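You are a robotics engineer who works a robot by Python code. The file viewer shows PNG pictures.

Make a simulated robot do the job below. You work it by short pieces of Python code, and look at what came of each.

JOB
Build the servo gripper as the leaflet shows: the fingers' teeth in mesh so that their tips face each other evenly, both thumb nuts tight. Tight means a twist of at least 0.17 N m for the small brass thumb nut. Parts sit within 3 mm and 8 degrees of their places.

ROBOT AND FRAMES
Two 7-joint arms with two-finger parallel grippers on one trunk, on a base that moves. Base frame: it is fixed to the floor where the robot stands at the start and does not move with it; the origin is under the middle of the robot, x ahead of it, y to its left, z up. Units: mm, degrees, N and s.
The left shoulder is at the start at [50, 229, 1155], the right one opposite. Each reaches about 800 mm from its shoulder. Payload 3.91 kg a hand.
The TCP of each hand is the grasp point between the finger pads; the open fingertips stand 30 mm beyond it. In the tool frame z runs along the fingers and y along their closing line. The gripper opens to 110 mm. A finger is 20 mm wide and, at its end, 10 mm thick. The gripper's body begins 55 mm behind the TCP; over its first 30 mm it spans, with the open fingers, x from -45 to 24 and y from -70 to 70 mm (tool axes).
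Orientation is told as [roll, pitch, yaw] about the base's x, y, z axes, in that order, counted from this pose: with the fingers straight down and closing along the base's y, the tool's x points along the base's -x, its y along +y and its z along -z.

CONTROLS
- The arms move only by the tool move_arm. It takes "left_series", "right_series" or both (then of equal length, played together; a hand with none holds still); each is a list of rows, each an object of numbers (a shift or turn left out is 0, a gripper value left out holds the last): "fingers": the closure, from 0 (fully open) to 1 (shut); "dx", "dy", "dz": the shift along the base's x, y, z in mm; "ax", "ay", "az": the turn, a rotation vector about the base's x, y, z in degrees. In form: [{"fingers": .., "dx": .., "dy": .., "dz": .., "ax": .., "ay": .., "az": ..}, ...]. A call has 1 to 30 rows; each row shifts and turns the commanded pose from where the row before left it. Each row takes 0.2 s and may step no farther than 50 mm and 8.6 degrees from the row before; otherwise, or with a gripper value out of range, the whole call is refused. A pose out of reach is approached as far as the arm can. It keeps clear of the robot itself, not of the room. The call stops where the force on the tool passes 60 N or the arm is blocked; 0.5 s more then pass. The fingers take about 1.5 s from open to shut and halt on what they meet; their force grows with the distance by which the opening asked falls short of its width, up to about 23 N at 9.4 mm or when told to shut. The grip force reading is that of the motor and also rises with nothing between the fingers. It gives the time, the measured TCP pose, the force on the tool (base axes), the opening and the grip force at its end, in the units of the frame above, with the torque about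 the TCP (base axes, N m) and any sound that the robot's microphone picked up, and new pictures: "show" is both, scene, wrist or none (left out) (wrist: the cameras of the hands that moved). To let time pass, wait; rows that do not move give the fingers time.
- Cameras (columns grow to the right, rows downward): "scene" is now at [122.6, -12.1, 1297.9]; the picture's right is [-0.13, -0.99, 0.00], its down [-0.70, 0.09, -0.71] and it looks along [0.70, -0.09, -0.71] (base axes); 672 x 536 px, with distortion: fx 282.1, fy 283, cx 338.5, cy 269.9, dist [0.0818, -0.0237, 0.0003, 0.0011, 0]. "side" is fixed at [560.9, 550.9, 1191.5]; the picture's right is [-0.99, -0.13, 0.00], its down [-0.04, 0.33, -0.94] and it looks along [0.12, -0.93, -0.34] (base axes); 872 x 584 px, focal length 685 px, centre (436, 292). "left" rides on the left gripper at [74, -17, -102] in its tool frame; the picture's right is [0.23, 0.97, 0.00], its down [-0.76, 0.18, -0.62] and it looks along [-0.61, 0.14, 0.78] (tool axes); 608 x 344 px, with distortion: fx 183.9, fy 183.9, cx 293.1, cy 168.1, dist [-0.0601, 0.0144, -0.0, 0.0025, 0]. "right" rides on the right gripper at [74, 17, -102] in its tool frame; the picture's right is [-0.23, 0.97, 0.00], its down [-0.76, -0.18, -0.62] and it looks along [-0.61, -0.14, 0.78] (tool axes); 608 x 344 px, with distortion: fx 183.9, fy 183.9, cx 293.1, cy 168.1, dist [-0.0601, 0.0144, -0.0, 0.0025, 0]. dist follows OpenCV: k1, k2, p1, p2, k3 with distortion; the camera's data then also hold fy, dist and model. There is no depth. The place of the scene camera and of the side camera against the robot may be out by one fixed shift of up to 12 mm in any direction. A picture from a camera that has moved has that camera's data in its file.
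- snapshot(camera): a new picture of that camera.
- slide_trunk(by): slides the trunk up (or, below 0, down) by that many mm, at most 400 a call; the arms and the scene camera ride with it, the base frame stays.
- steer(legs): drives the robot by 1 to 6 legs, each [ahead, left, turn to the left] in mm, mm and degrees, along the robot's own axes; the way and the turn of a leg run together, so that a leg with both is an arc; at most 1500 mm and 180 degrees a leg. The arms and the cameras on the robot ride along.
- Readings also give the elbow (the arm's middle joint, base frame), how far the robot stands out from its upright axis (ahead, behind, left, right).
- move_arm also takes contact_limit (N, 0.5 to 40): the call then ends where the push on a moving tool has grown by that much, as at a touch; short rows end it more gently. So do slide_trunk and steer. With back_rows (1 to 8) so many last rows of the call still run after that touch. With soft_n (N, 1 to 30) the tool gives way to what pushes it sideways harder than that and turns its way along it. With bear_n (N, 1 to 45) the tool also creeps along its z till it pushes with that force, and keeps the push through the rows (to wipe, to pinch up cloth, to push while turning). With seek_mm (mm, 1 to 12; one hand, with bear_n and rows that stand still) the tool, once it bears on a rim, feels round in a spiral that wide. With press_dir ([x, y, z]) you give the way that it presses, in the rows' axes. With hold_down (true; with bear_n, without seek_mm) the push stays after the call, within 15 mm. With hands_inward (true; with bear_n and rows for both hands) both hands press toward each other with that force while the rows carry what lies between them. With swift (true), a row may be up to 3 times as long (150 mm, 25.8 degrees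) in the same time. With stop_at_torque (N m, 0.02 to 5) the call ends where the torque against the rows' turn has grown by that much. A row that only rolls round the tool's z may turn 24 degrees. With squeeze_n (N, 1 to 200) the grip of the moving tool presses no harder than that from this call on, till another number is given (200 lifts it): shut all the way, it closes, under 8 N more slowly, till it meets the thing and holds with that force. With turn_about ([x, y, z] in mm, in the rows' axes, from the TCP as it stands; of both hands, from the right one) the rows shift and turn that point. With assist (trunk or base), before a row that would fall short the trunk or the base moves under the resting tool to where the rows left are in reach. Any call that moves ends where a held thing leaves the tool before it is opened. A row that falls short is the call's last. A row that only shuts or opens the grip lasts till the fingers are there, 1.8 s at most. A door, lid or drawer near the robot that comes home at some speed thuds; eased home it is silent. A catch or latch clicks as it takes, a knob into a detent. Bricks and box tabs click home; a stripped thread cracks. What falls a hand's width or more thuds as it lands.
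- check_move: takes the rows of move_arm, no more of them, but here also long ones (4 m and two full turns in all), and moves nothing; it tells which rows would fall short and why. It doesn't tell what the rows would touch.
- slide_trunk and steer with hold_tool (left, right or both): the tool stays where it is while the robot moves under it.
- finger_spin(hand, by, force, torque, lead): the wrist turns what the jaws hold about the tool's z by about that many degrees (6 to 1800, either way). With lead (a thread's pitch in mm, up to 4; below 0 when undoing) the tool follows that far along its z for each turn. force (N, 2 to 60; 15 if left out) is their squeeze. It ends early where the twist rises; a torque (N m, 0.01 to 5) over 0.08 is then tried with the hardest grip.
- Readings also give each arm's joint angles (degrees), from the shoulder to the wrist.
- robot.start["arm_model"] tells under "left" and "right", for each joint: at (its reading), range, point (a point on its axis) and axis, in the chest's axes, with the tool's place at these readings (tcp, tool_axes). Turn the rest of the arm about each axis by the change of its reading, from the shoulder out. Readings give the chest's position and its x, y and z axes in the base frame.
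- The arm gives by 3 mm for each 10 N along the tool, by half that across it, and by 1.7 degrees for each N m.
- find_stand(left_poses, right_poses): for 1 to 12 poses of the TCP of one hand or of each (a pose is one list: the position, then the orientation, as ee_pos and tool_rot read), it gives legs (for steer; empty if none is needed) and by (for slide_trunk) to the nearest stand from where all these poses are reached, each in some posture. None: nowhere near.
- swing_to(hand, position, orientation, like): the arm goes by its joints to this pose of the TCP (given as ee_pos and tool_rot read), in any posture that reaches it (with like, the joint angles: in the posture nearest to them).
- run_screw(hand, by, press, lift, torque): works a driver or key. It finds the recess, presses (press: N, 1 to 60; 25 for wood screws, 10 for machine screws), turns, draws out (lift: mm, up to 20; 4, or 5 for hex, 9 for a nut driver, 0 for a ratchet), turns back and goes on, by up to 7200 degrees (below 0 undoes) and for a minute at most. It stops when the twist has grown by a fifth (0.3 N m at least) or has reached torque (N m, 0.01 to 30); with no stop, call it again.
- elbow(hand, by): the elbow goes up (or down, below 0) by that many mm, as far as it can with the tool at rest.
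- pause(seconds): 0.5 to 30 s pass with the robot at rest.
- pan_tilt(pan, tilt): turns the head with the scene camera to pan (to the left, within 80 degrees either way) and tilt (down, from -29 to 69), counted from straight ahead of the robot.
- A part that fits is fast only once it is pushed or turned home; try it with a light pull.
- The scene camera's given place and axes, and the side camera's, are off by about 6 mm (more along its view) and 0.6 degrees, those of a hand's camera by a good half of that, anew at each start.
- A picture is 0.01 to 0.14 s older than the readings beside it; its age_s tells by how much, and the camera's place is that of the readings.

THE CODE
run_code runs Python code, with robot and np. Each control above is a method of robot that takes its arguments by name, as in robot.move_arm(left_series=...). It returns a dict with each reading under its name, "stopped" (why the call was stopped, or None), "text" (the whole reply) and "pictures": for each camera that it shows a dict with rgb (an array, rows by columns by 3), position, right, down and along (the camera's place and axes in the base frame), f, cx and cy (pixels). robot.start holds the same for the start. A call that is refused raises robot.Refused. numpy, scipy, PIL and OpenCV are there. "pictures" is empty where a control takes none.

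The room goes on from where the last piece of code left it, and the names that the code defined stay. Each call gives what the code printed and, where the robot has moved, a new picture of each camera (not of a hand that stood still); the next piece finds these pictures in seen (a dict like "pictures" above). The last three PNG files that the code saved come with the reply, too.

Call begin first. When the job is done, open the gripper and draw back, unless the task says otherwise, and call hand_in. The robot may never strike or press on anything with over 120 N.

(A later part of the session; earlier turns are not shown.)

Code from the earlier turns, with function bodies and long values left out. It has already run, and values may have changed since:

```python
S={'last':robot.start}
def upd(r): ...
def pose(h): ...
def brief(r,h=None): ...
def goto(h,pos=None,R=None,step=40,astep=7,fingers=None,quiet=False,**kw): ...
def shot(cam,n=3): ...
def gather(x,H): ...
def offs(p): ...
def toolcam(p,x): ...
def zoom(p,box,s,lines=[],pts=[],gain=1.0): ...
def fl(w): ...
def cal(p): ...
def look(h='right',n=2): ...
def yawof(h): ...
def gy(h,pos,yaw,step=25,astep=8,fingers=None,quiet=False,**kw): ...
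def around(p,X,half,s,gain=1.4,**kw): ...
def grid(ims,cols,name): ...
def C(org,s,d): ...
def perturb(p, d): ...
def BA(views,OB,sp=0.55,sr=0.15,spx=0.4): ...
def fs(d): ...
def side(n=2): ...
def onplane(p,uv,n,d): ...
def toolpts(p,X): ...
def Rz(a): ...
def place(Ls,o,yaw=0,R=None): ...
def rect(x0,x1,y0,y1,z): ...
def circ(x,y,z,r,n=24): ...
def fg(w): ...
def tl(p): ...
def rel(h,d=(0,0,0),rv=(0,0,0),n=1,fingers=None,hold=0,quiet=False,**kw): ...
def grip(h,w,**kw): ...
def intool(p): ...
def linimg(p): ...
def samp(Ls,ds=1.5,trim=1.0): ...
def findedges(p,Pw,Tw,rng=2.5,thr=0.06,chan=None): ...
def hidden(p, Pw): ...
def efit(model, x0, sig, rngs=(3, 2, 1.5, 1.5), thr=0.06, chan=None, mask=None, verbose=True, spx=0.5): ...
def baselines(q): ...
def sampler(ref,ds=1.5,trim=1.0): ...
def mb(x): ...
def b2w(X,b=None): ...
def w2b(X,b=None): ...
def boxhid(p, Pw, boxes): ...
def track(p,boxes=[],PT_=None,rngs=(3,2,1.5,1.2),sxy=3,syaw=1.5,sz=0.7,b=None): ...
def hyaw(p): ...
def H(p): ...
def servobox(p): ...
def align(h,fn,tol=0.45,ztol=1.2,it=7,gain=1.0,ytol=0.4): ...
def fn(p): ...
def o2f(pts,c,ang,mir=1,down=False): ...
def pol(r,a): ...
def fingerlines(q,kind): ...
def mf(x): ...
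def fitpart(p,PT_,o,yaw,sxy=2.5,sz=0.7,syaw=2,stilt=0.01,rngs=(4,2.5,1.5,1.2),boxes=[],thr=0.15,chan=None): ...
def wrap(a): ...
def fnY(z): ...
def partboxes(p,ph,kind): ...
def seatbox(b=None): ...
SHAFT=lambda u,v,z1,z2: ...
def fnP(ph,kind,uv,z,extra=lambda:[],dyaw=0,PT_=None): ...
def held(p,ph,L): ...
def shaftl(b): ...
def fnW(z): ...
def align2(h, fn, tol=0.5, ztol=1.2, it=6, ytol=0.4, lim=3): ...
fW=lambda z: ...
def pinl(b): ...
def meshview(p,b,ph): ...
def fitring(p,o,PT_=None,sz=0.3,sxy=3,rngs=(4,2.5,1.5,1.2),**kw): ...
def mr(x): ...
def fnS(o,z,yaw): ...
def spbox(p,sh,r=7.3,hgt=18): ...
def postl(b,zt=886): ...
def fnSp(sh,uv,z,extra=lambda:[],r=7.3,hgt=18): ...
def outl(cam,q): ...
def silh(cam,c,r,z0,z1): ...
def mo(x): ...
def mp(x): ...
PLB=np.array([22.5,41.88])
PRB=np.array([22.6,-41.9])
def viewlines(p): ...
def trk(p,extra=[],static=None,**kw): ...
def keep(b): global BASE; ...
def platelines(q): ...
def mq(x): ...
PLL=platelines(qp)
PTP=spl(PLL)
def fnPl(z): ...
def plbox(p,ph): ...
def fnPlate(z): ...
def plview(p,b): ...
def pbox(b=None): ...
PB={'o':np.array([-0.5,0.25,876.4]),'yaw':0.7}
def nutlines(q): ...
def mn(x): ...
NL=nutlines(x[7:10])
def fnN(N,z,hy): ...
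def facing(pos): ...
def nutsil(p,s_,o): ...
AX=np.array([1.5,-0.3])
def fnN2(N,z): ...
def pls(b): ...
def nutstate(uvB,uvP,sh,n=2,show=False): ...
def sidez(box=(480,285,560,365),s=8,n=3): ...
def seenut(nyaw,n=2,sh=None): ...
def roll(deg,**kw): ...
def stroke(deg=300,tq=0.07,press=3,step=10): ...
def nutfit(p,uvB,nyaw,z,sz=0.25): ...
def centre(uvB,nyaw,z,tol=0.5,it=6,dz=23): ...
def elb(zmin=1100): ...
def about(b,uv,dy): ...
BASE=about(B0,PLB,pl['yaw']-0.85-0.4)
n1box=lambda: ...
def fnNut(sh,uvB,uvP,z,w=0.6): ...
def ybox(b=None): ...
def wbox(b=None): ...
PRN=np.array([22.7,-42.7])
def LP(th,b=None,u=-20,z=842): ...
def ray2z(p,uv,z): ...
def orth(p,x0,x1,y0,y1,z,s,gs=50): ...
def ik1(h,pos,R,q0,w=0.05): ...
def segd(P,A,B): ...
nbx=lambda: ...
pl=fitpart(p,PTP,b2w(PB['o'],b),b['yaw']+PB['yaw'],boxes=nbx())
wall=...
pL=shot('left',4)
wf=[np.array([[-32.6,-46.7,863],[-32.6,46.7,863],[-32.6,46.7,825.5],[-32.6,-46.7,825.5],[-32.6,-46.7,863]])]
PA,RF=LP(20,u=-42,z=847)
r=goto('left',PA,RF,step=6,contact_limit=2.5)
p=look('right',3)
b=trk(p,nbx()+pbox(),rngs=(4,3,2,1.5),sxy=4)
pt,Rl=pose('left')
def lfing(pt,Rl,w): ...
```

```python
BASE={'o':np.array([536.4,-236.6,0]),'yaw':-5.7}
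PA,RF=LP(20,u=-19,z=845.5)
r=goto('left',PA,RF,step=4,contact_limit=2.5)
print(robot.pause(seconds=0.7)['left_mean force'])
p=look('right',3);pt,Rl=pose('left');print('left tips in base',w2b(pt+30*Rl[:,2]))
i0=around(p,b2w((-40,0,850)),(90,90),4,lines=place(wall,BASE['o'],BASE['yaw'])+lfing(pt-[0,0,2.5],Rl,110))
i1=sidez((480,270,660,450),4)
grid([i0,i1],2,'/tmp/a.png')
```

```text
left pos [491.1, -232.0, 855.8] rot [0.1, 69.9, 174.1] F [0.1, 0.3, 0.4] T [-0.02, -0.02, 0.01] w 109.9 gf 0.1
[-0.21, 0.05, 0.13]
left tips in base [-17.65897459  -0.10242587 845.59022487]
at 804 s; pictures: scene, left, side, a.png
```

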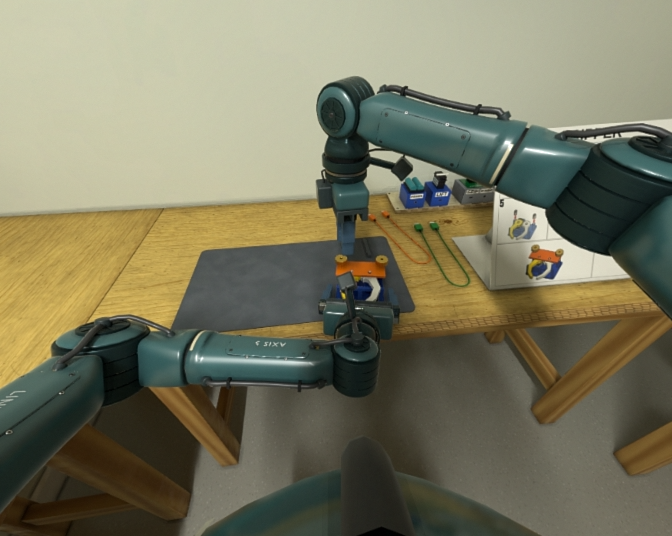

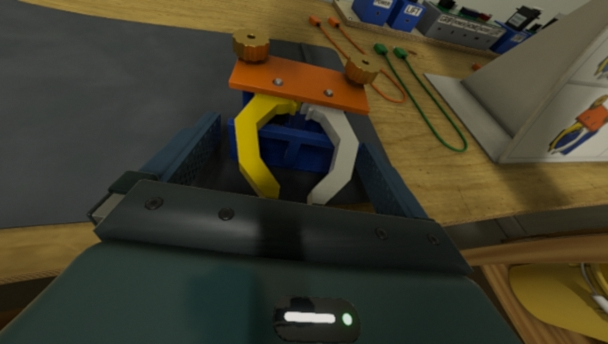

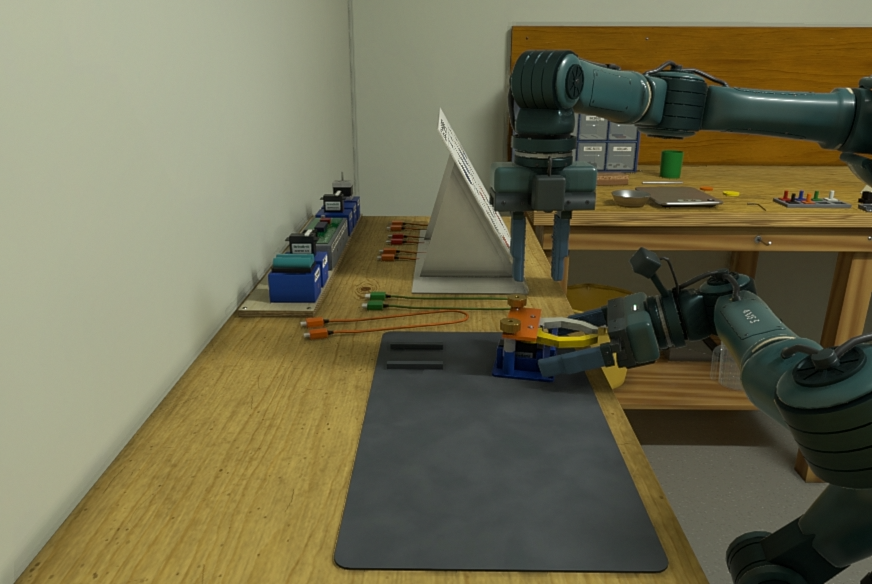

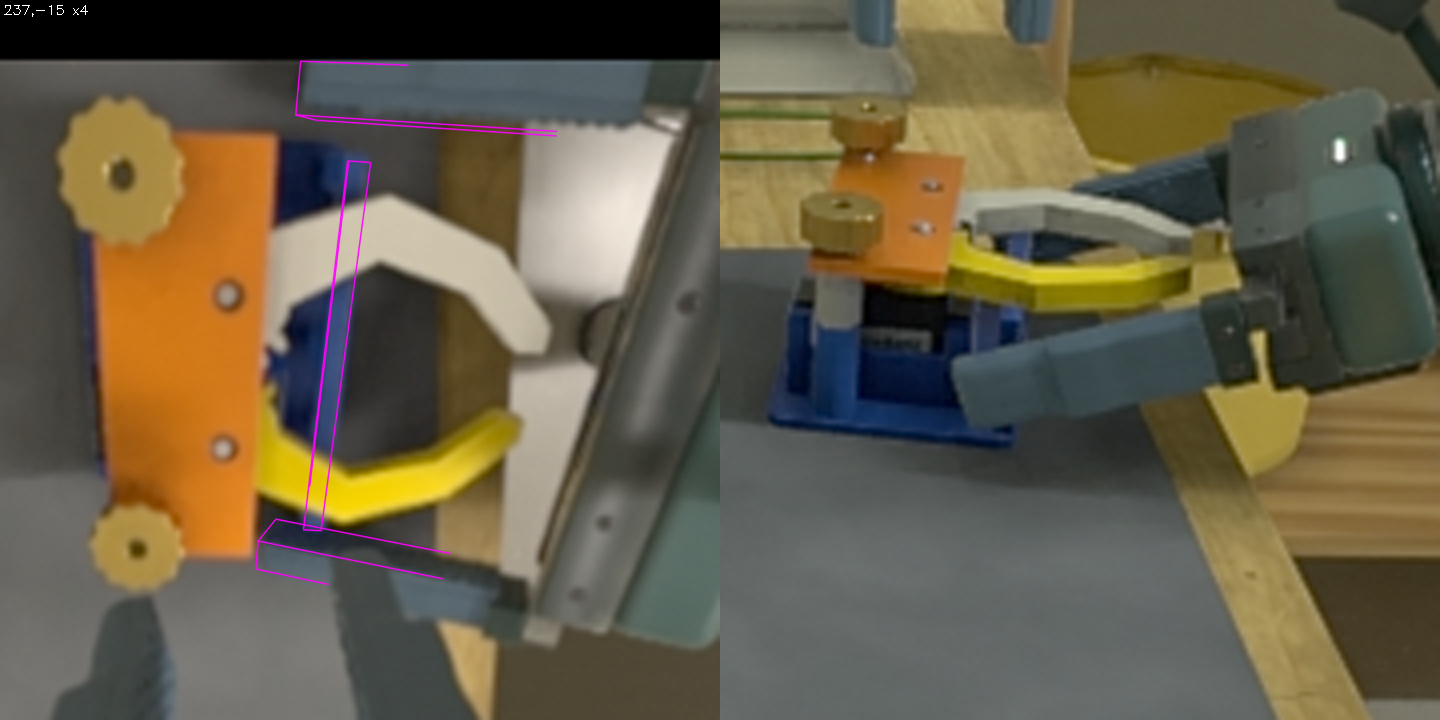

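```python
r=grip('left',0,squeeze_n=5)
print(robot.pause(seconds=0.7)['left_mean force'])
if 88<r['left_grip_width']<97:
    r=grip('left',0,squeeze_n=200)
r=upd(robot.pause(seconds=1));print(r['left_mean force'],r['left_ft_torque'],r['left_grip_width'],r['left_grip_force'])
p=look('right',3);pt,Rl=pose('left')
b=trk(p,nbx()+pbox(),rngs=(4,3,2,1.5),sxy=4);print(b)
pl=fitpart(p,PTP,b2w(PB['o'],b),b['yaw']+PB['yaw'],boxes=nbx());print(pl['o'],pl['yaw'])
i0=around(p,b2w((-40,0,850)),(90,90),4)
i1=sidez((480,270,660,450),4)
grid([i0,i1],2,'/tmp/a.png')
```

```text
left pos [490.6, -231.9, 856.0] rot [0.2, 69.9, 174.0] F [-0.1, -1.7, -0.2] T [-0.03, 0.0, -0.05] w 91.7 gf 6.4
[-0.29, -1.83, 0.14]
left pos [490.7, -231.5, 856.0] rot [0.1, 69.9, 174.2] F [-0.4, 0.3, 0.4] T [-0.01, -0.01, 0.04] w 91.5 gf 22.5
[0.06, 0.17, 0.12] [0.0, -0.01, 0.03] 91.5 22.7
edges 265 median px 0.22
{'o': array([ 536.23326489, -235.58976512,   -1.49269177]), 'yaw': np.float64(-5.905088638891578)}
edges 136 median px 0.15
[ 535.78111489 -235.63566139  875.36676264] -4.881180676322285
at 809 s; pictures: scene, left, side, a.png
```

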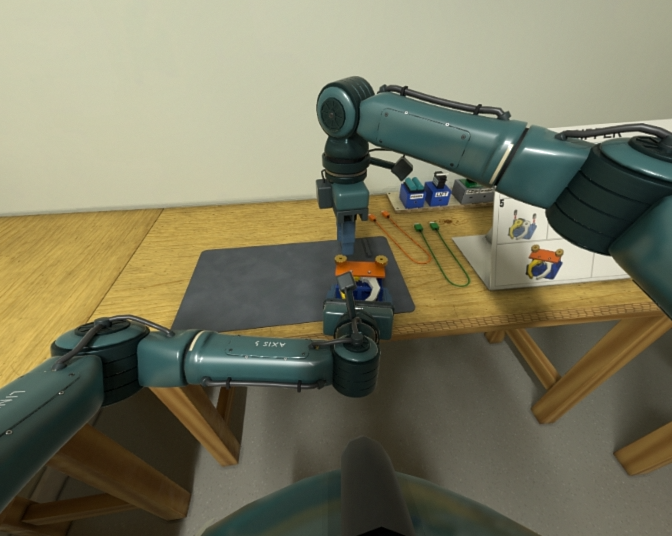

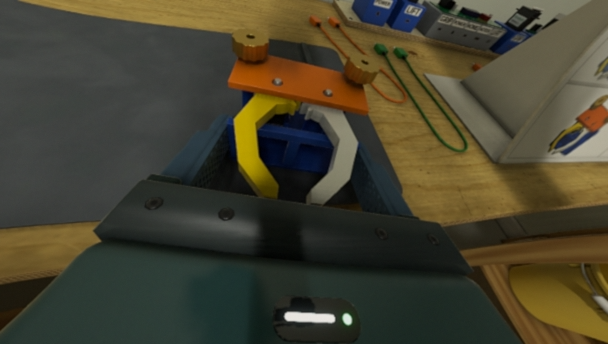

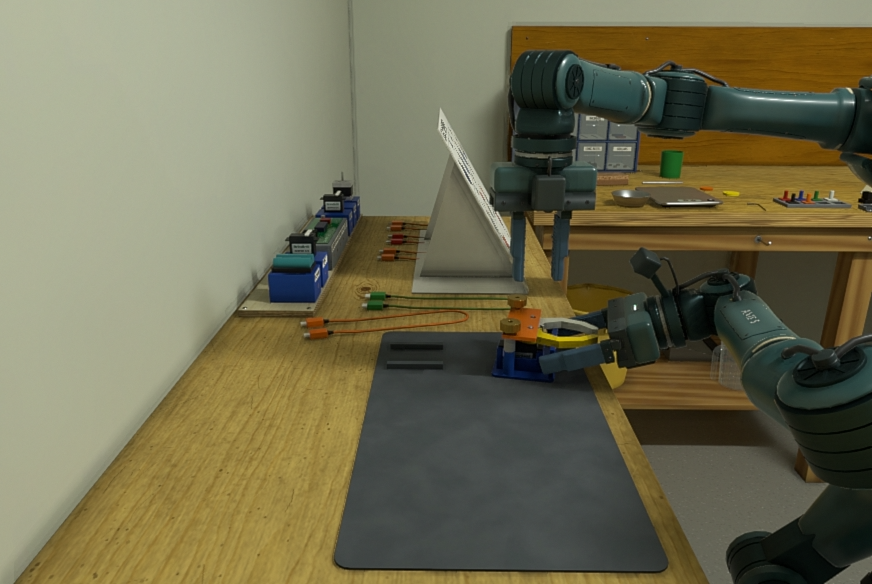

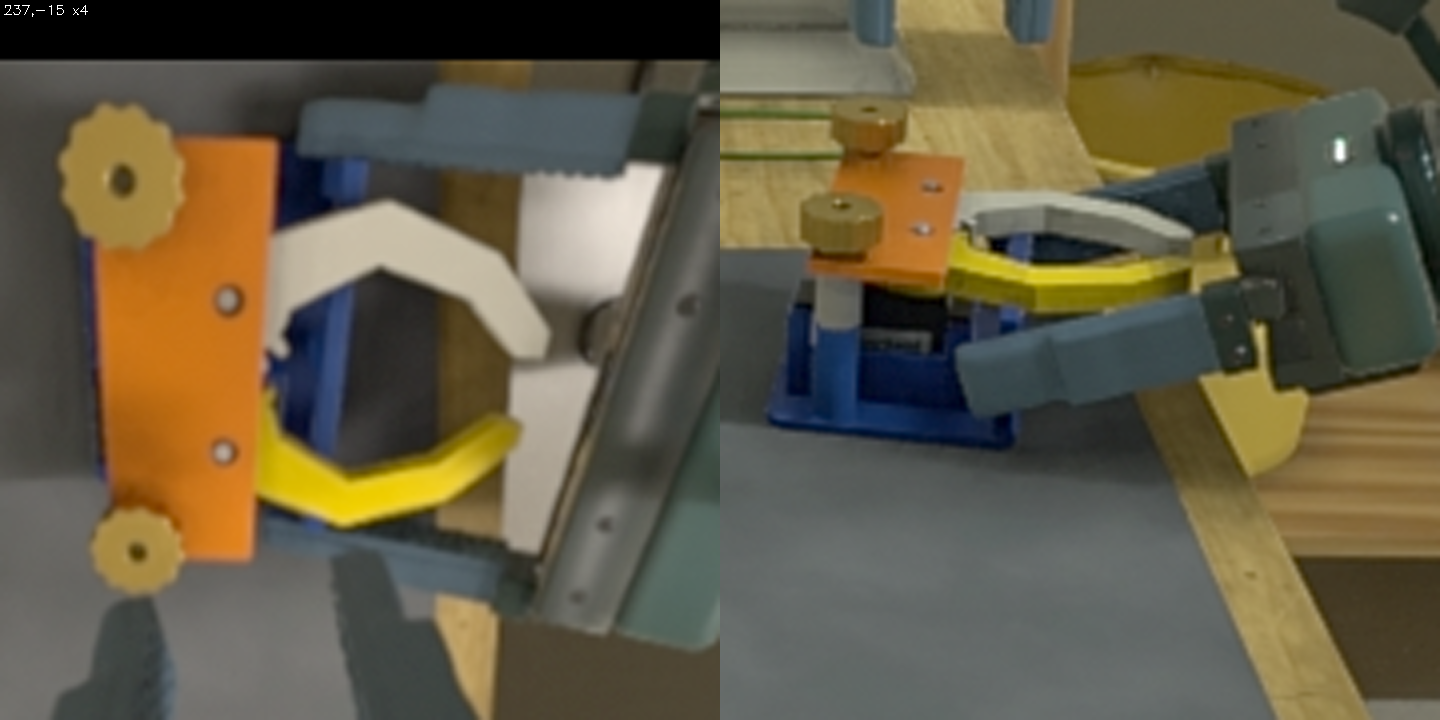

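```python
keep(b)
def lbrief(r): print('   left',r['left_ee_pos'],'F',r['left_contact_force'],'T',r['left_ft_torque'],'w',r['left_grip_width'])
def snd(r):
    s=[l for l in r['text'].split('\n') if any(k in l.lower() for k in ('sound','heard','crack','click','micro'))]
    if s: print('   SOUND',s)
def turn(deg,tq=0.07,press=3,step=10):
    n=int(np.ceil(deg/step-1e-6));kw={'bear_n':press} if press else {}
    r=upd(robot.move_arm(right_series=[dict(az=-deg/n)]*n,stop_at_torque=tq,**kw));brief(r,'right');lbrief(r);snd(r);return r
S['xb']=n1box()
tgt=b2w((PRN[0],PRN[1],893.1))-Rz(-78)@np.r_[AX,-50]
gy('right',(tgt[0],tgt[1],975),-78,step=12)
gy('right',tgt,-78,step=8,contact_limit=4)
ny2=10.3;NZ2=893.1
p,ok=centre(PRN,ny2,NZ2,dz=45,tol=0.8)
rel('right',(0,0,-21),n=5,contact_limit=3)
p,ok=centre(PRN,ny2,NZ2,tol=0.6,dz=23.5)
y=S['y'];print(ok,y['ih'].round(2),y['ib'].round(2),round(y['yaw'],1),S['b'])
r=S['last'];lbrief(r);print(r['right_joint angles'],r['right_elbow'])
grid([sidez((480,270,660,450),4),around(p,y['o'],36,10,lines=place(NL,y['o'],y['yaw']))],2,'/tmp/a.png')
```

```text
right pos [556.3, -278.5, 977.7] rot [-0.1, 0.2, -78.1] F [0.7, -0.4, -0.1] T [-0.03, 0.01, -0.01] w 34.0 gf 0.0
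right pos [553.8, -277.8, 940.0] rot [-0.1, 0.1, -78.1] F [-0.1, -0.2, -0.3] T [0.0, -0.01, 0.01] w 34.0 gf 0.0
edges 263 median px 0.23
edges 40 median px 0.13
0 need [ 1.83 -1.02 -4.17  0.  ] tcp [ 553.9 -277.7  941. ]
edges 263 median px 0.25
edges 39 median px 0.19
1 need [-0.13 -0.29  0.23  0.  ] tcp [ 554.8 -278.   936.4]
right pos [555.7, -278.5, 917.0] rot [-0.1, 0.1, -78.0] F [-1.2, -0.1, -0.4] T [-0.01, 0.01, 0.03] w 34.0 gf 0.0
edges 259 median px 0.24
edges 41 median px 0.18
0 need [-0.87  0.01 -0.33  0.  ] tcp [ 555.7 -277.9  916. ]
edges 257 median px 0.23
edges 44 median px 0.22
1 need [ 0.05 -0.09 -0.64  0.  ] tcp [ 554.8 -278.5  916.1]
True [  1.6   -0.27 -24.14] [ 23.81 -42.54 893.11] 9.8 {'o': array([ 535.42747352, -235.3436125 ,   -1.104559  ]), 'yaw': np.float64(-5.756176739197604)}
   left [490.0, -231.7, 856.9] F [-0.3, -0.4, -0.1] T [0.05, 0.08, -0.05] w 91.5
[87.8, 16.3, -85.0, 67.8, 86.5, -93.2, 129.3] [351.2, -499.2, 1089.5]
at 821 s; pictures: scene, right, side, a.png
```

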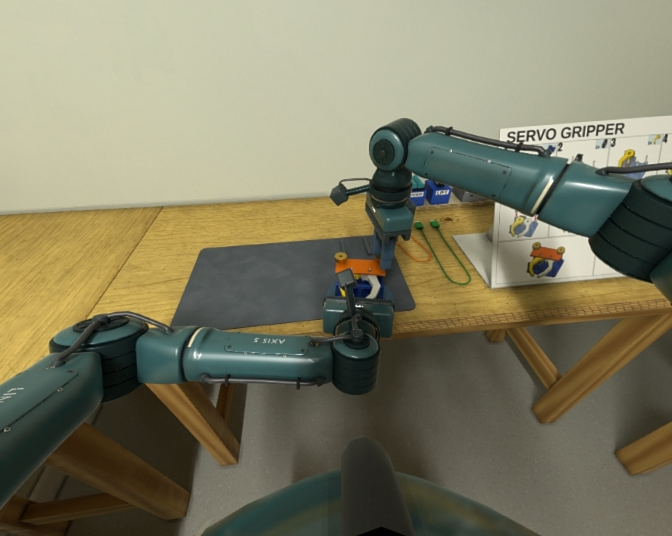

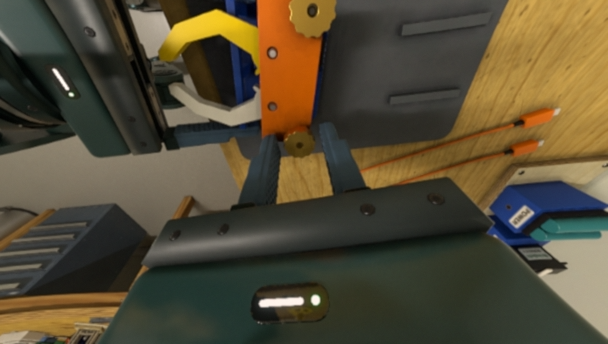

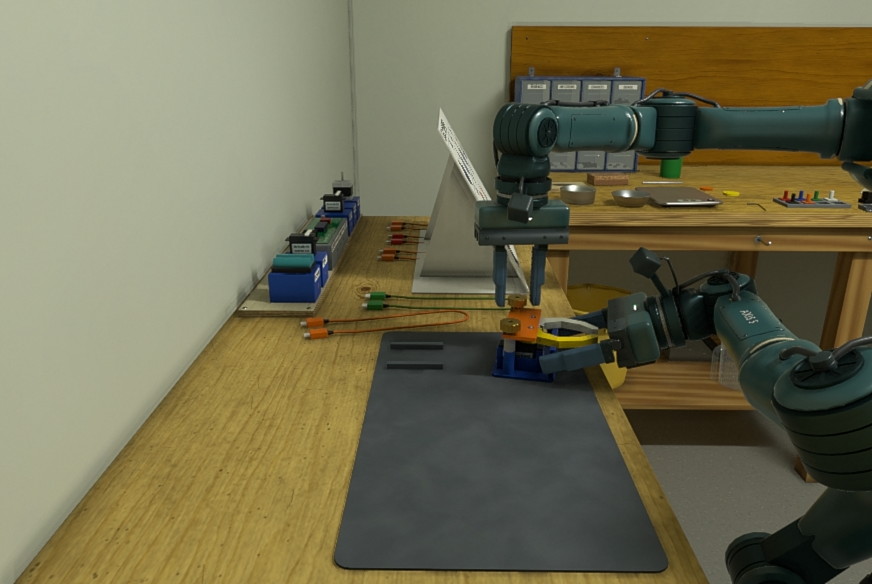

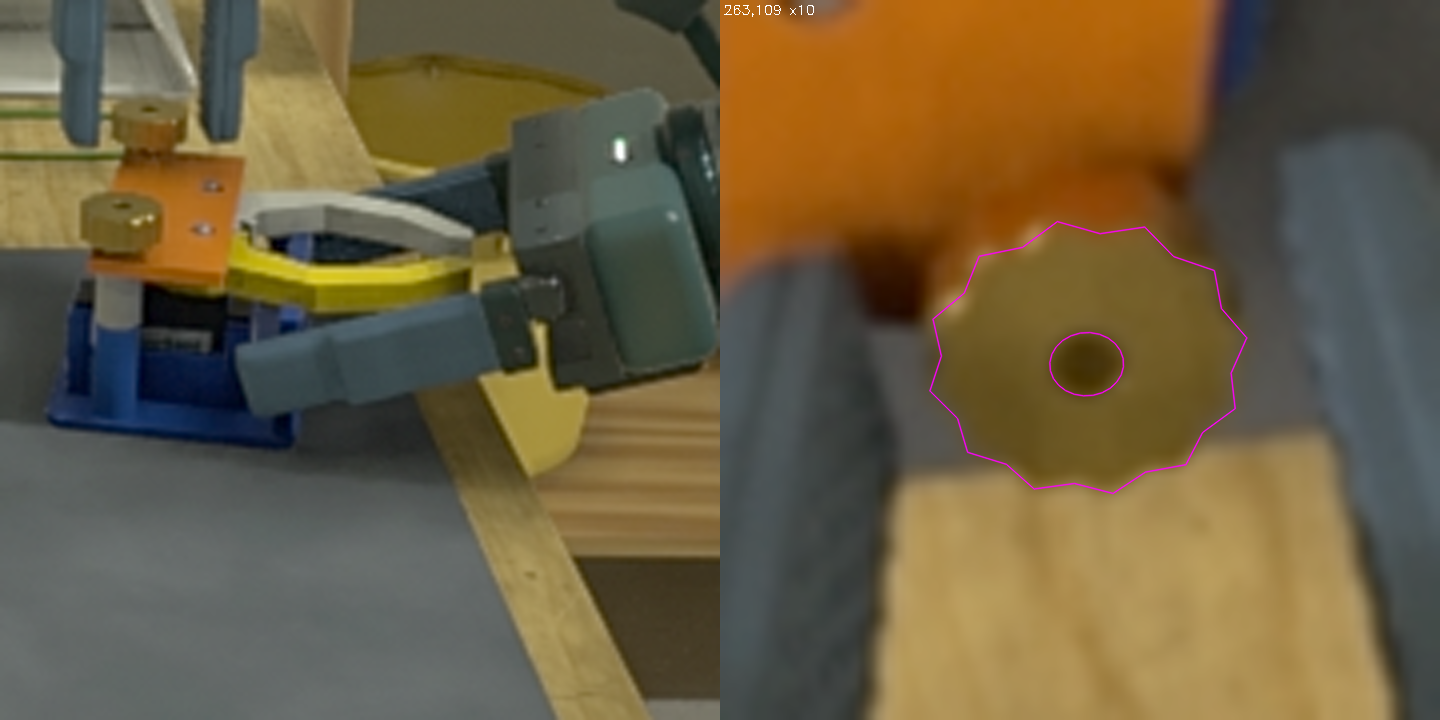

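```python
r=rel('right',(0,0,0),(0,0,78),n=10,contact_limit=4);i0=sidez((460,180,700,400),3)
r=rel('right',(0,0,0),(0,0,204.8-0),n=26,contact_limit=4)
for k in range(2):
    if r['stopped']: break
    r=grip('right',0,squeeze_n=9);lbrief(r)
    r=turn(300,tq=0.08)
    st=r['stopped']
    grip('right',34)
    rel('right',(0,0,1.5),(0,0,-78-yawof('right')),n=int(abs(-78-yawof('right'))/8)+2,quiet=True)
    NZ2-=0.66
    p,ok=centre(PRN,ny2,NZ2,tol=0.6,dz=23.5);y=S['y'];print('>>',ok,y['ih'].round(2),y['ib'].round(2),round(y['yaw'],1),S['b'])
    ny2=y['yaw']
    if st or k==1: break
    r=roll(ny2+195-hyaw(p))
grid([i0,sidez((460,180,700,400),3)],2,'/tmp/a.png')
grid([sidez()],1,'/tmp/b.png')
```

```text
right pos [554.1, -278.2, 915.5] rot [0.4, -0.1, 0.3] F [-0.1, -0.3, 1.1] T [0.01, -0.03, -0.02] w 34.0 gf 0.0
right pos [555.2, -278.2, 915.8] rot [0.2, -0.1, -154.9] F [0.3, 0.2, 0.6] T [0.0, 0.01, -0.01] w 34.0 gf 0.0
right pos [555.1, -278.0, 915.7] rot [0.2, -0.1, -155.1] F [-0.9, 0.7, 0.4] T [-0.01, -0.01, -0.02] w 23.8 gf 8.2
   left [490.3, -231.7, 856.9] F [0.4, -0.4, 0.0] T [0.02, 0.03, -0.02] w 91.5
right pos [555.8, -279.0, 914.1] rot [0.0, -0.1, -95.2] F [-0.5, -0.1, 2.8] T [0.01, -0.01, 0.05] w 23.8 gf 8.0
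   left [490.3, -231.6, 856.9] F [0.3, -0.4, 0.1] T [0.06, -0.01, 0.03] w 91.5
right pos [555.0, -279.1, 912.9] rot [0.0, -0.1, -95.2] F [0.5, 0.7, 0.9] T [0.02, -0.01, 0.04] w 34.4 gf 0.1
edges 258 median px 0.23
edges 45 median px 0.21
0 need [-0.82 -0.82  1.02  0.  ] tcp [ 556.3 -277.7  914.6]
edges 251 median px 0.23
edges 44 median px 0.19
1 need [0.2  0.39 0.24 0.  ] tcp [ 554.4 -278.3  914.5]
>> True [  1.16  -0.02 -23.26] [ 23.9  -42.42 892.44] 12.5 {'o': array([ 535.21593142, -234.87000233,   -1.18408364]), 'yaw': np.float64(-5.92413836509912)}
right pos [554.4, -280.1, 913.9] rot [0.1, -0.3, -152.2] F [-2.5, 2.2, 0.6] T [0.01, 0.05, -0.02] w 23.9 gf 8.3
   left [490.4, -231.8, 857.0] F [0.3, -1.0, -0.2] T [-0.01, 0.05, -0.01] w 91.5
right pos [554.5, -280.2, 912.7] rot [0.3, 0.1, -92.5] F [1.1, 2.2, 3.1] T [0.04, 0.02, 0.05] w 23.8 gf 8.3
   left [490.0, -232.1, 856.9] F [-0.7, -2.1, 0.2] T [0.04, 0.04, -0.19] w 91.5
right pos [553.9, -280.3, 910.3] rot [0.3, 0.0, -92.8] F [0.0, -0.1, 0.2] T [0.02, 0.02, -0.01] w 33.9 gf 0.0
edges 254 median px 0.24
edges 35 median px 0.18
0 need [0.15 2.39 1.27 0.  ] tcp [ 554.5 -279.7  913. ]
edges 248 median px 0.24
edges 39 median px 0.18
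1 need [ 0.37 -0.88 -0.04  0.  ] tcp [ 555.8 -276.7  914.4]
edges 253 median px 0.23
edges 40 median px 0.15
2 need [0.13 0.39 0.14 0.  ] tcp [ 555.6 -278.5  913.9]
>> True [  1.15  -0.09 -23.36] [ 23.69 -42.43 891.78] 15.8 {'o': array([ 536.61332453, -235.03809985,   -1.21222263]), 'yaw': np.float64(-5.757993949561292)}
at 857 s; pictures: scene, side, a.png, b.png
```

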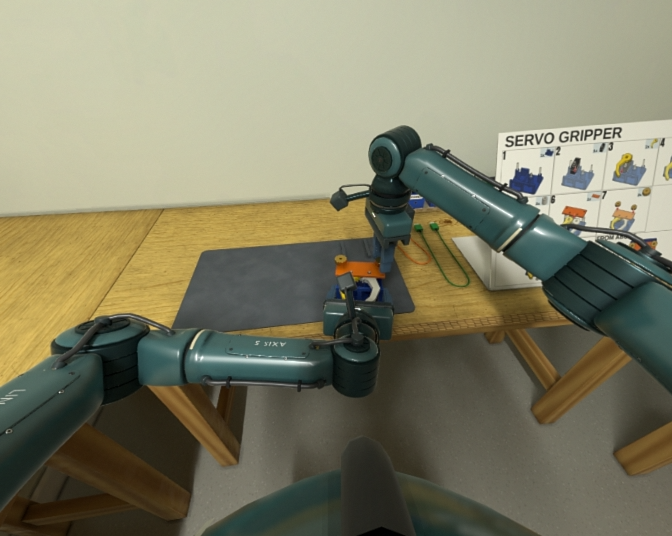

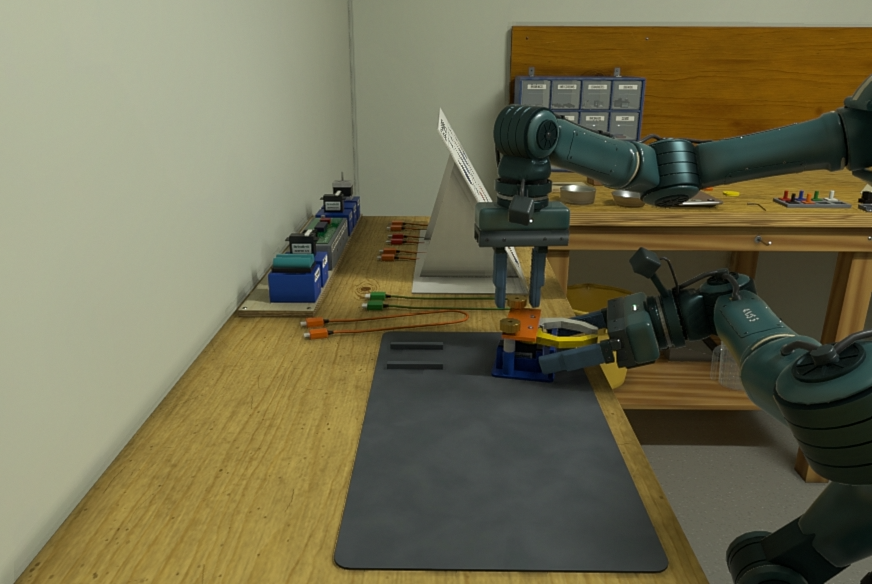

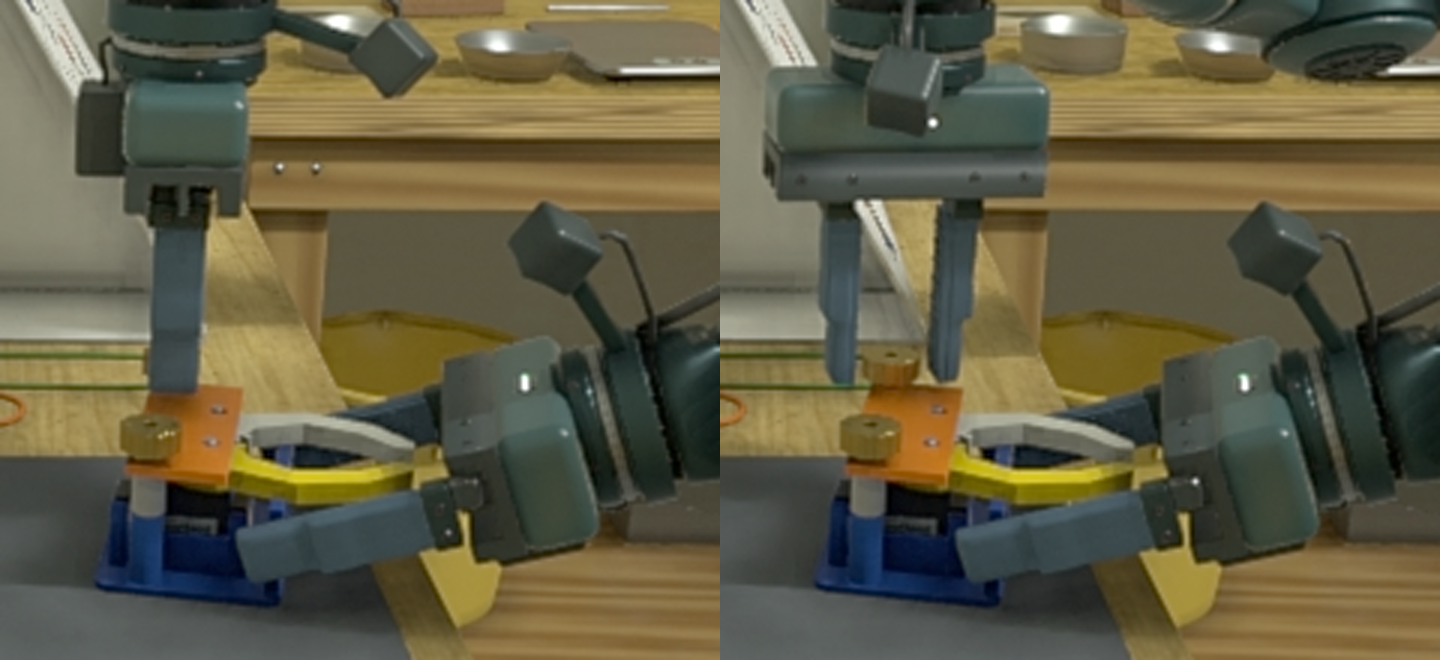

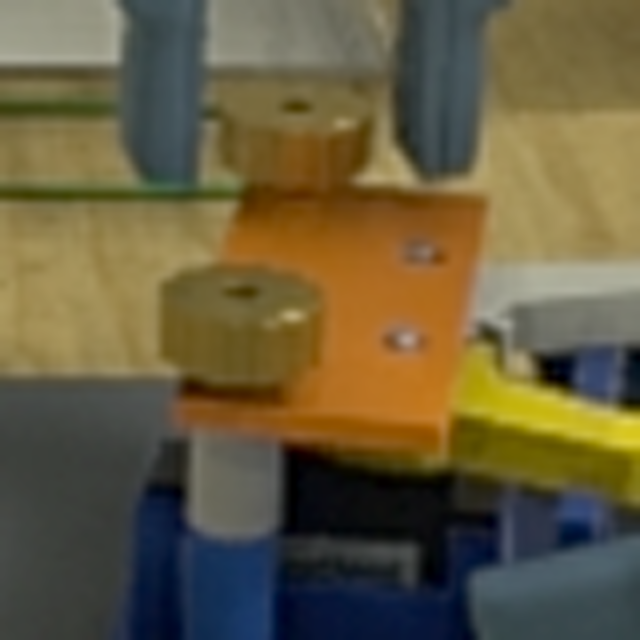

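```python
def elb(zmin=1060,to=1110):
    r=upd(robot.pause(seconds=0.5));e=r['right_elbow']
    if e[2]<zmin:
        r=upd(robot.elbow(hand='right',by=float(to-e[2])));print('elbow',e,'->',r['right_elbow'],r['stopped'],r['right_ee_pos']);lbrief(r)
def tomean(n=6):
    T=[];TL=[];F=[]
    for i in range(n):
        r=upd(robot.pause(seconds=0.5));T.append(r['right_ft_torque']);TL.append(r['left_ft_torque']);F.append(r['right_mean force'])
    return np.mean(T,0),np.mean(TL,0),np.mean(F,0)
rel('right',(0,0,20),n=4,quiet=True)
elb()
st_yaw=ny2+195
r=rel('right',(0,0,0),(0,0,st_yaw+78),n=20,quiet=True)
p,ok=centre(PRN,ny2,NZ2,dz=43,tol=0.9)
rel('right',(0,0,-19.5),n=5,contact_limit=3,quiet=True)
p,ok=centre(PRN,ny2,NZ2,tol=0.5,dz=23.5);y=S['y'];print('>>',ok,y['ih'].round(2),y['ib'].round(2),round(y['yaw'],1),S['b'],hyaw(p))
print('free',tomean(4))
r=grip('right',0,squeeze_n=9);lbrief(r)
for k in range(3):
    r=turn(100,tq=0.08,step=4)
    print(tomean(3))
    if r['stopped']: break
grid([sidez()],1,'/tmp/b.png')
```

```text
elbow [348.8, -483.6, 1044.8] -> [354.0, -500.4, 1106.3] None [553.9, -277.6, 933.0]
   left [490.4, -230.1, 855.9] F [0.4, 1.0, 0.3] T [-0.02, -0.07, 0.03] w 91.5
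edges 230 median px 0.17
edges 45 median px 0.18
0 need [0.   0.63 1.03 0.  ] tcp [ 556.2 -278.5  934. ]
edges 209 median px 0.17
edges 47 median px 0.2
0 need [0.76 0.17 0.51 0.  ] tcp [ 554.8 -277.6  915.1]
edges 230 median px 0.15
edges 47 median px 0.18
1 need [-0.54 -0.06 -0.25  0.  ] tcp [ 556.7 -278.4  915.6]
edges 232 median px 0.14
edges 48 median px 0.17
2 need [-0.49  0.04 -0.06  0.  ] tcp [ 556.7 -278.5  915.4]
>> True [  1.9   -0.59 -23.56] [ 22.87 -41.69 891.76] 20.1 {'o': array([ 535.86689891, -235.58400773,    0.06045105]), 'yaw': np.float64(-5.301959703845724)} -148.82770812148885
free (array([ 0.0025,  0.0075, -0.0125]), array([0.0125, 0.05  , 0.0125]), array([-0.0625, -0.0375,  0.155 ]))
right pos [555.7, -278.7, 915.4] rot [0.5, -0.2, -148.8] F [-0.5, -0.1, 0.4] T [-0.02, 0.0, -0.02] w 23.3 gf 8.3
   left [490.3, -230.0, 855.9] F [0.8, 0.2, -0.2] T [0.01, 0.04, 0.04] w 91.5
right pos [556.0, -279.7, 914.7] rot [0.3, 0.0, 111.2] F [-0.3, -3.2, 2.5] T [-0.1, -0.01, 0.01] w 23.3 gf 8.3
   left [490.2, -229.8, 855.9] F [-0.4, 2.4, 0.1] T [-0.04, 0.02, 0.04] w 91.5
(array([-0.06666667, -0.01      ,  0.03333333]), array([-0.00666667,  0.06333333,  0.04666667]), array([ 0.12      , -2.95      ,  2.54666667]))
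right pos [555.9, -277.7, 914.1] rot [0.1, -0.4, 11.2] F [-0.1, -1.5, 2.7] T [-0.06, -0.04, 0.04] w 23.5 gf 8.0
   left [490.3, -229.8, 855.9] F [0.3, 1.0, 0.1] T [-0.06, 0.12, 0.11] w 91.5
(array([-0.02333333,  0.        , -0.02666667]), array([-0.00666667,  0.02666667,  0.10333333]), array([-0.15333333, -0.49333333,  2.67666667]))
right pos [555.8, -277.0, 912.5] rot [0.3, -0.2, -88.8] F [0.2, -1.9, 3.6] T [-0.02, 0.01, 0.02] w 23.2 gf 8.2
   left [490.4, -229.8, 855.9] F [-0.7, 0.9, -0.3] T [0.04, 0.03, 0.08] w 91.5
(array([0.        , 0.        , 0.01333333]), array([-0.01666667,  0.02333333,  0.07333333]), array([ 0.12666667, -0.79333333,  3.00333333]))
at 893 s; pictures: scene, right, side, b.png
```

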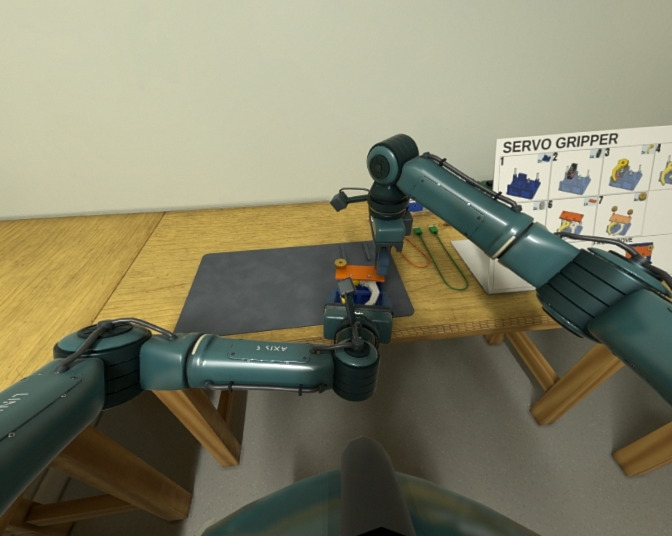

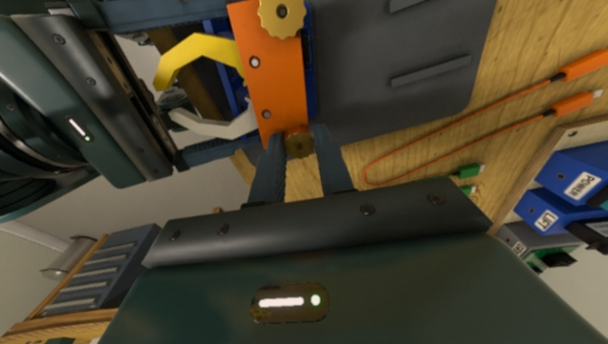

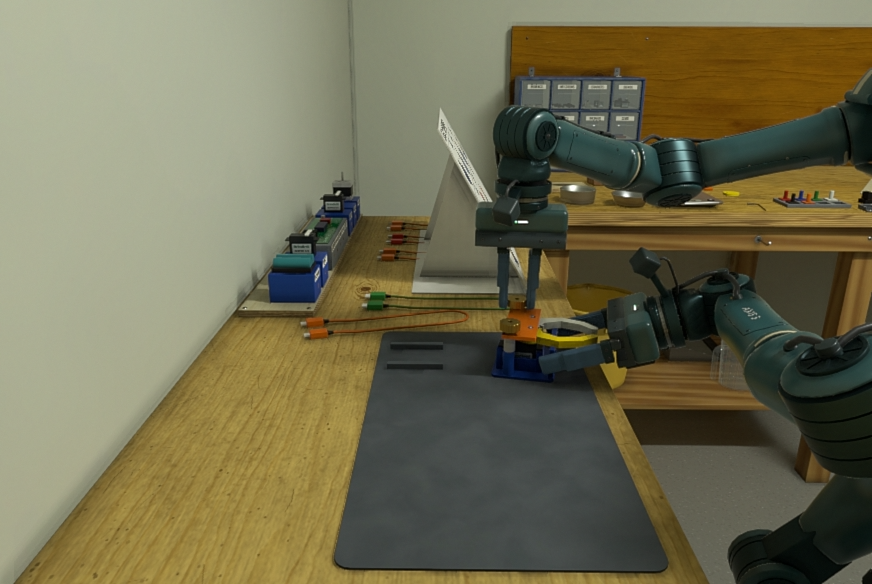

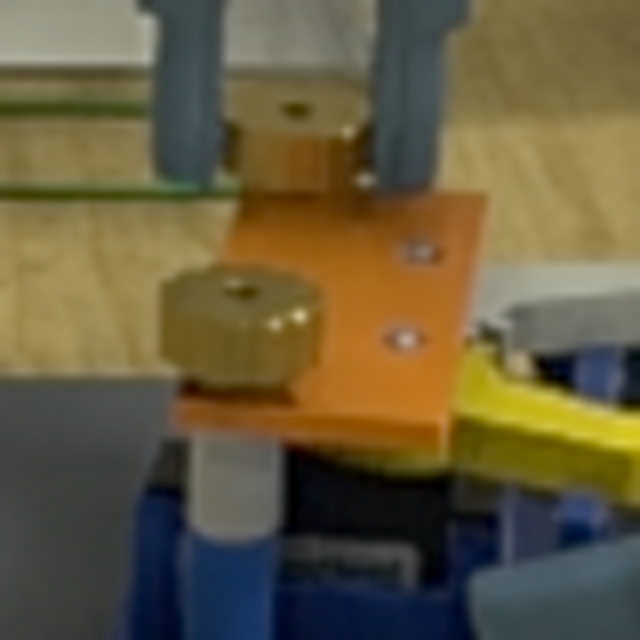

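```python
def regrip(uv,ny,nz,sq=9,ystart=(185,215),dz=23.5):
    grip('right',34)
    rel('right',(0,0,21),n=4,quiet=True)
    y0=yawof('right')
    ys=ystart[0]+((ny+105-ystart[0])%30)
    rel('right',(0,0,0),(0,0,ys-y0),n=max(2,int(abs(ys-y0)/14)),quiet=True)
    elb()
    p,ok=centre(uv,ny,nz,dz=dz+20,tol=0.9);ny=S['y']['yaw']
    ys2=ys+((ny+105-ys+15)%30-15)
    rel('right',(0,0,-20),(0,0,wrap(ys2-hyaw(p))),n=5,contact_limit=3,quiet=True)
    p,ok=centre(uv,ny,nz,tol=0.5,dz=dz);y=S['y'];print('>>',ok,y['ih'].round(2),y['ib'].round(2),round(y['yaw'],1),S['b'],hyaw(p))
    r=grip('right',0,squeeze_n=min(sq,9))
    if sq>9: r=grip('right',0,squeeze_n=sq)
    lbrief(r);return y['yaw']
p=look('right',3);ny2=hyaw(p)-105;NZ2=891.1
ny2=regrip(PRN,ny2,NZ2)
for k in range(3):
    r=turn(min(96,yawof('right')+95),tq=0.07,step=3.2)
    print(tomean(3))
    if r['stopped']: break
grid([sidez()],1,'/tmp/b.png')
```

```text
right pos [556.6, -277.8, 912.1] rot [0.3, -0.2, -89.0] F [-0.7, 0.1, 0.4] T [0.01, 0.0, -0.02] w 34.7 gf 0.1
edges 232 median px 0.17
edges 47 median px 0.22
0 need [-0.36  0.48  1.75  0.  ] tcp [ 556.7 -278.5  933. ]
edges 224 median px 0.14
edges 46 median px 0.21
1 need [ 0.6  -0.51 -0.26  0.  ] tcp [ 555.3 -277.1  935. ]
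edges 221 median px 0.18
edges 48 median px 0.17
0 need [-0.18 -1.55  1.16  0.  ] tcp [ 555.7 -276.8  913.9]
edges 229 median px 0.17
edges 45 median px 0.16
1 need [ 0.27  0.52 -0.61  0.  ] tcp [ 555.5 -278.4  915.1]
edges 214 median px 0.17
edges 46 median px 0.15
2 need [ 0.12  0.22 -0.43  0.  ] tcp [ 554.9 -278.8  915.2]
>> True [  1.27  -0.41 -23.92] [ 22.89 -42.01 891.09] -188.2 {'o': array([ 534.80061086, -235.41430729,    0.2358271 ]), 'yaw': np.float64(-5.413942203242429)} -144.80274326568758
right pos [554.9, -278.9, 915.5] rot [0.5, -0.3, -144.7] F [0.2, 0.4, -0.6] T [0.05, -0.03, 0.03] w 23.6 gf 6.6
   left [490.3, -230.0, 855.9] F [0.4, -0.4, 0.5] T [0.0, 0.03, 0.01] w 91.5
right pos [555.2, -278.0, 914.7] rot [0.3, 0.0, 119.2] F [1.3, -0.1, 3.1] T [-0.01, -0.02, 0.03] w 23.3 gf 9.7
   left [490.2, -229.9, 855.9] F [1.9, 0.7, -0.1] T [0.01, 0.08, -0.06] w 91.5
(array([-0.01      , -0.02333333,  0.02      ]), array([ 0.00333333,  0.02666667, -0.02      ]), array([ 0.56333333, -0.45      ,  3.12      ]))
right pos [554.9, -278.3, 913.6] rot [0.4, 0.3, 47.5] F [-0.6, 0.1, 0.6] T [0.0, 0.0, -0.04] w 23.7 gf 9.0
STOPPED: stopped in row 24 (right hand): the torque grew by the amount asked; the commanded pose is now the measured one
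   left [490.1, -230.0, 855.9] F [-0.5, 0.3, 0.4] T [0.01, 0.05, -0.01] w 91.5
(array([-0.00666667,  0.00333333, -0.01333333]), array([ 0.00333333, -0.00333333,  0.00333333]), array([-0.10333333,  0.06333333,  0.25      ]))
at 924 s; pictures: scene, right, side, b.png
```

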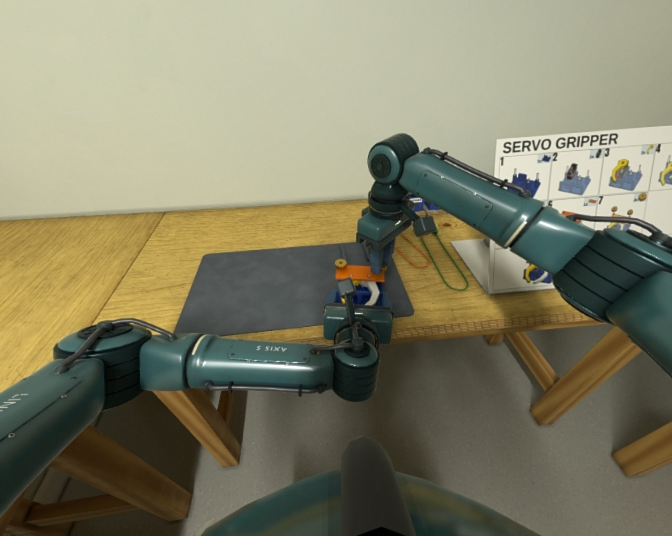

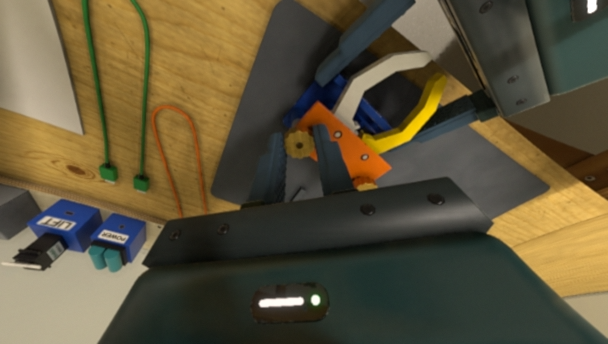

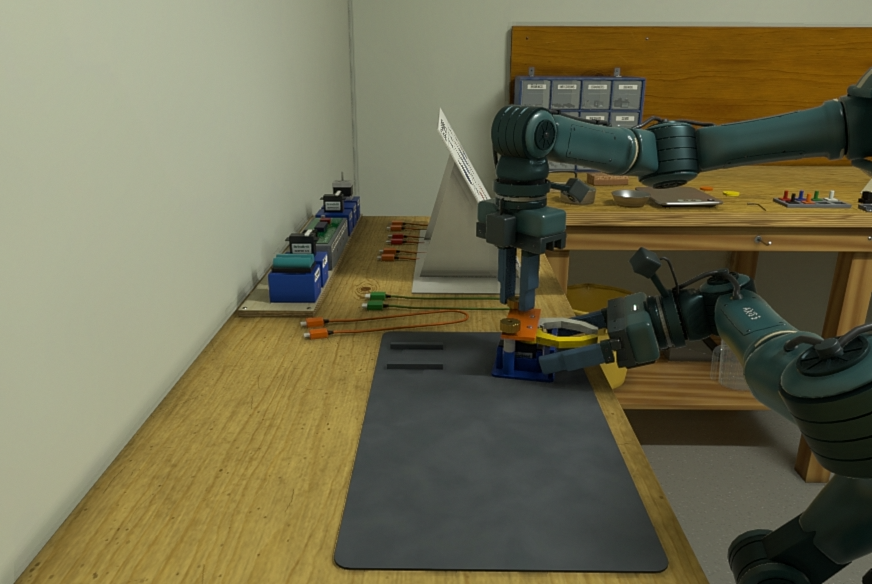

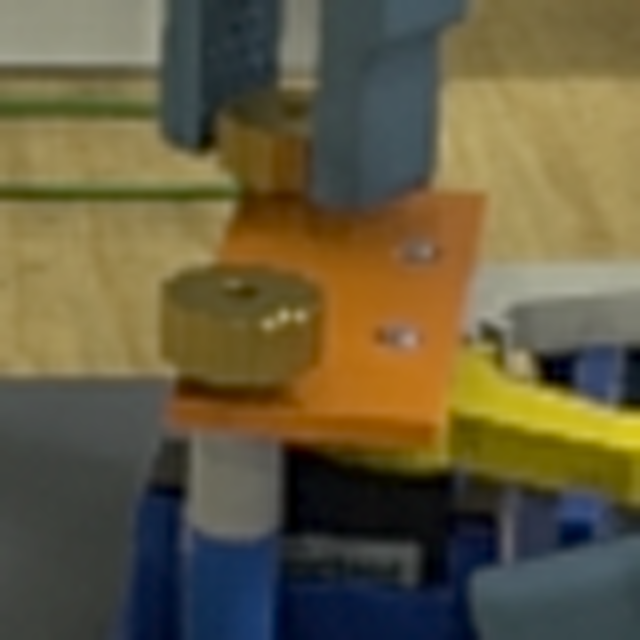

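```python
def tz(n=8):
    T=[];TL=[]
    for i in range(n):
        r=upd(robot.move_arm(right_series=[{}]));T.append(r['right_ft_torque'][2]);TL.append(r['left_ft_torque'][2])
        snd(r)
    return np.mean(T),np.std(T),np.mean(TL),r
def probe(step,nmax,lim):
    for k in range(nmax):
        r=upd(robot.move_arm(right_series=[dict(az=-step/2)]*2));snd(r)
        m,s,ml,r=tz()
        print(k,'yaw',r['right_tool_rot'][2],'Tz %.3f +- %.3f  left Tz %.3f'%(m,s,ml),'F',r['right_contact_force'],'w',r['right_grip_width'],'gf',r['right_grip_force'])
        if m>lim: break
    return m
print(tz()[:3])
probe(1.5,8,0.08)
```

```text
(np.float64(-0.0125), np.float64(0.026809513236909024), np.float64(0.015))
0 yaw 46.5 Tz 0.040 +- 0.011  left Tz -0.006 F [-0.4, -0.5, 2.8] w 23.7 gf 9.2
1 yaw 44.9 Tz 0.034 +- 0.022  left Tz -0.041 F [0.1, -0.6, 0.2] w 23.7 gf 9.4
2 yaw 43.3 Tz 0.053 +- 0.018  left Tz 0.025 F [-1.4, -1.7, 2.9] w 23.7 gf 9.2
3 yaw 41.8 Tz 0.039 +- 0.031  left Tz 0.013 F [0.6, -0.1, -0.3] w 23.3 gf 9.2
4 yaw 40.5 Tz 0.056 +- 0.022  left Tz 0.000 F [-0.4, -1.3, 0.0] w 23.3 gf 9.1
5 yaw 38.9 Tz 0.044 +- 0.021  left Tz 0.037 F [-2.7, -0.3, -0.1] w 23.5 gf 9.4
6 yaw 37.4 Tz 0.036 +- 0.014  left Tz 0.021 F [-0.5, 0.2, 0.0] w 23.5 gf 8.8
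7 yaw 35.9 Tz 0.041 +- 0.028  left Tz -0.001 F [-0.5, 0.1, 0.4] w 23.5 gf 9.7
at 950 s; pictures: scene, right, side
```

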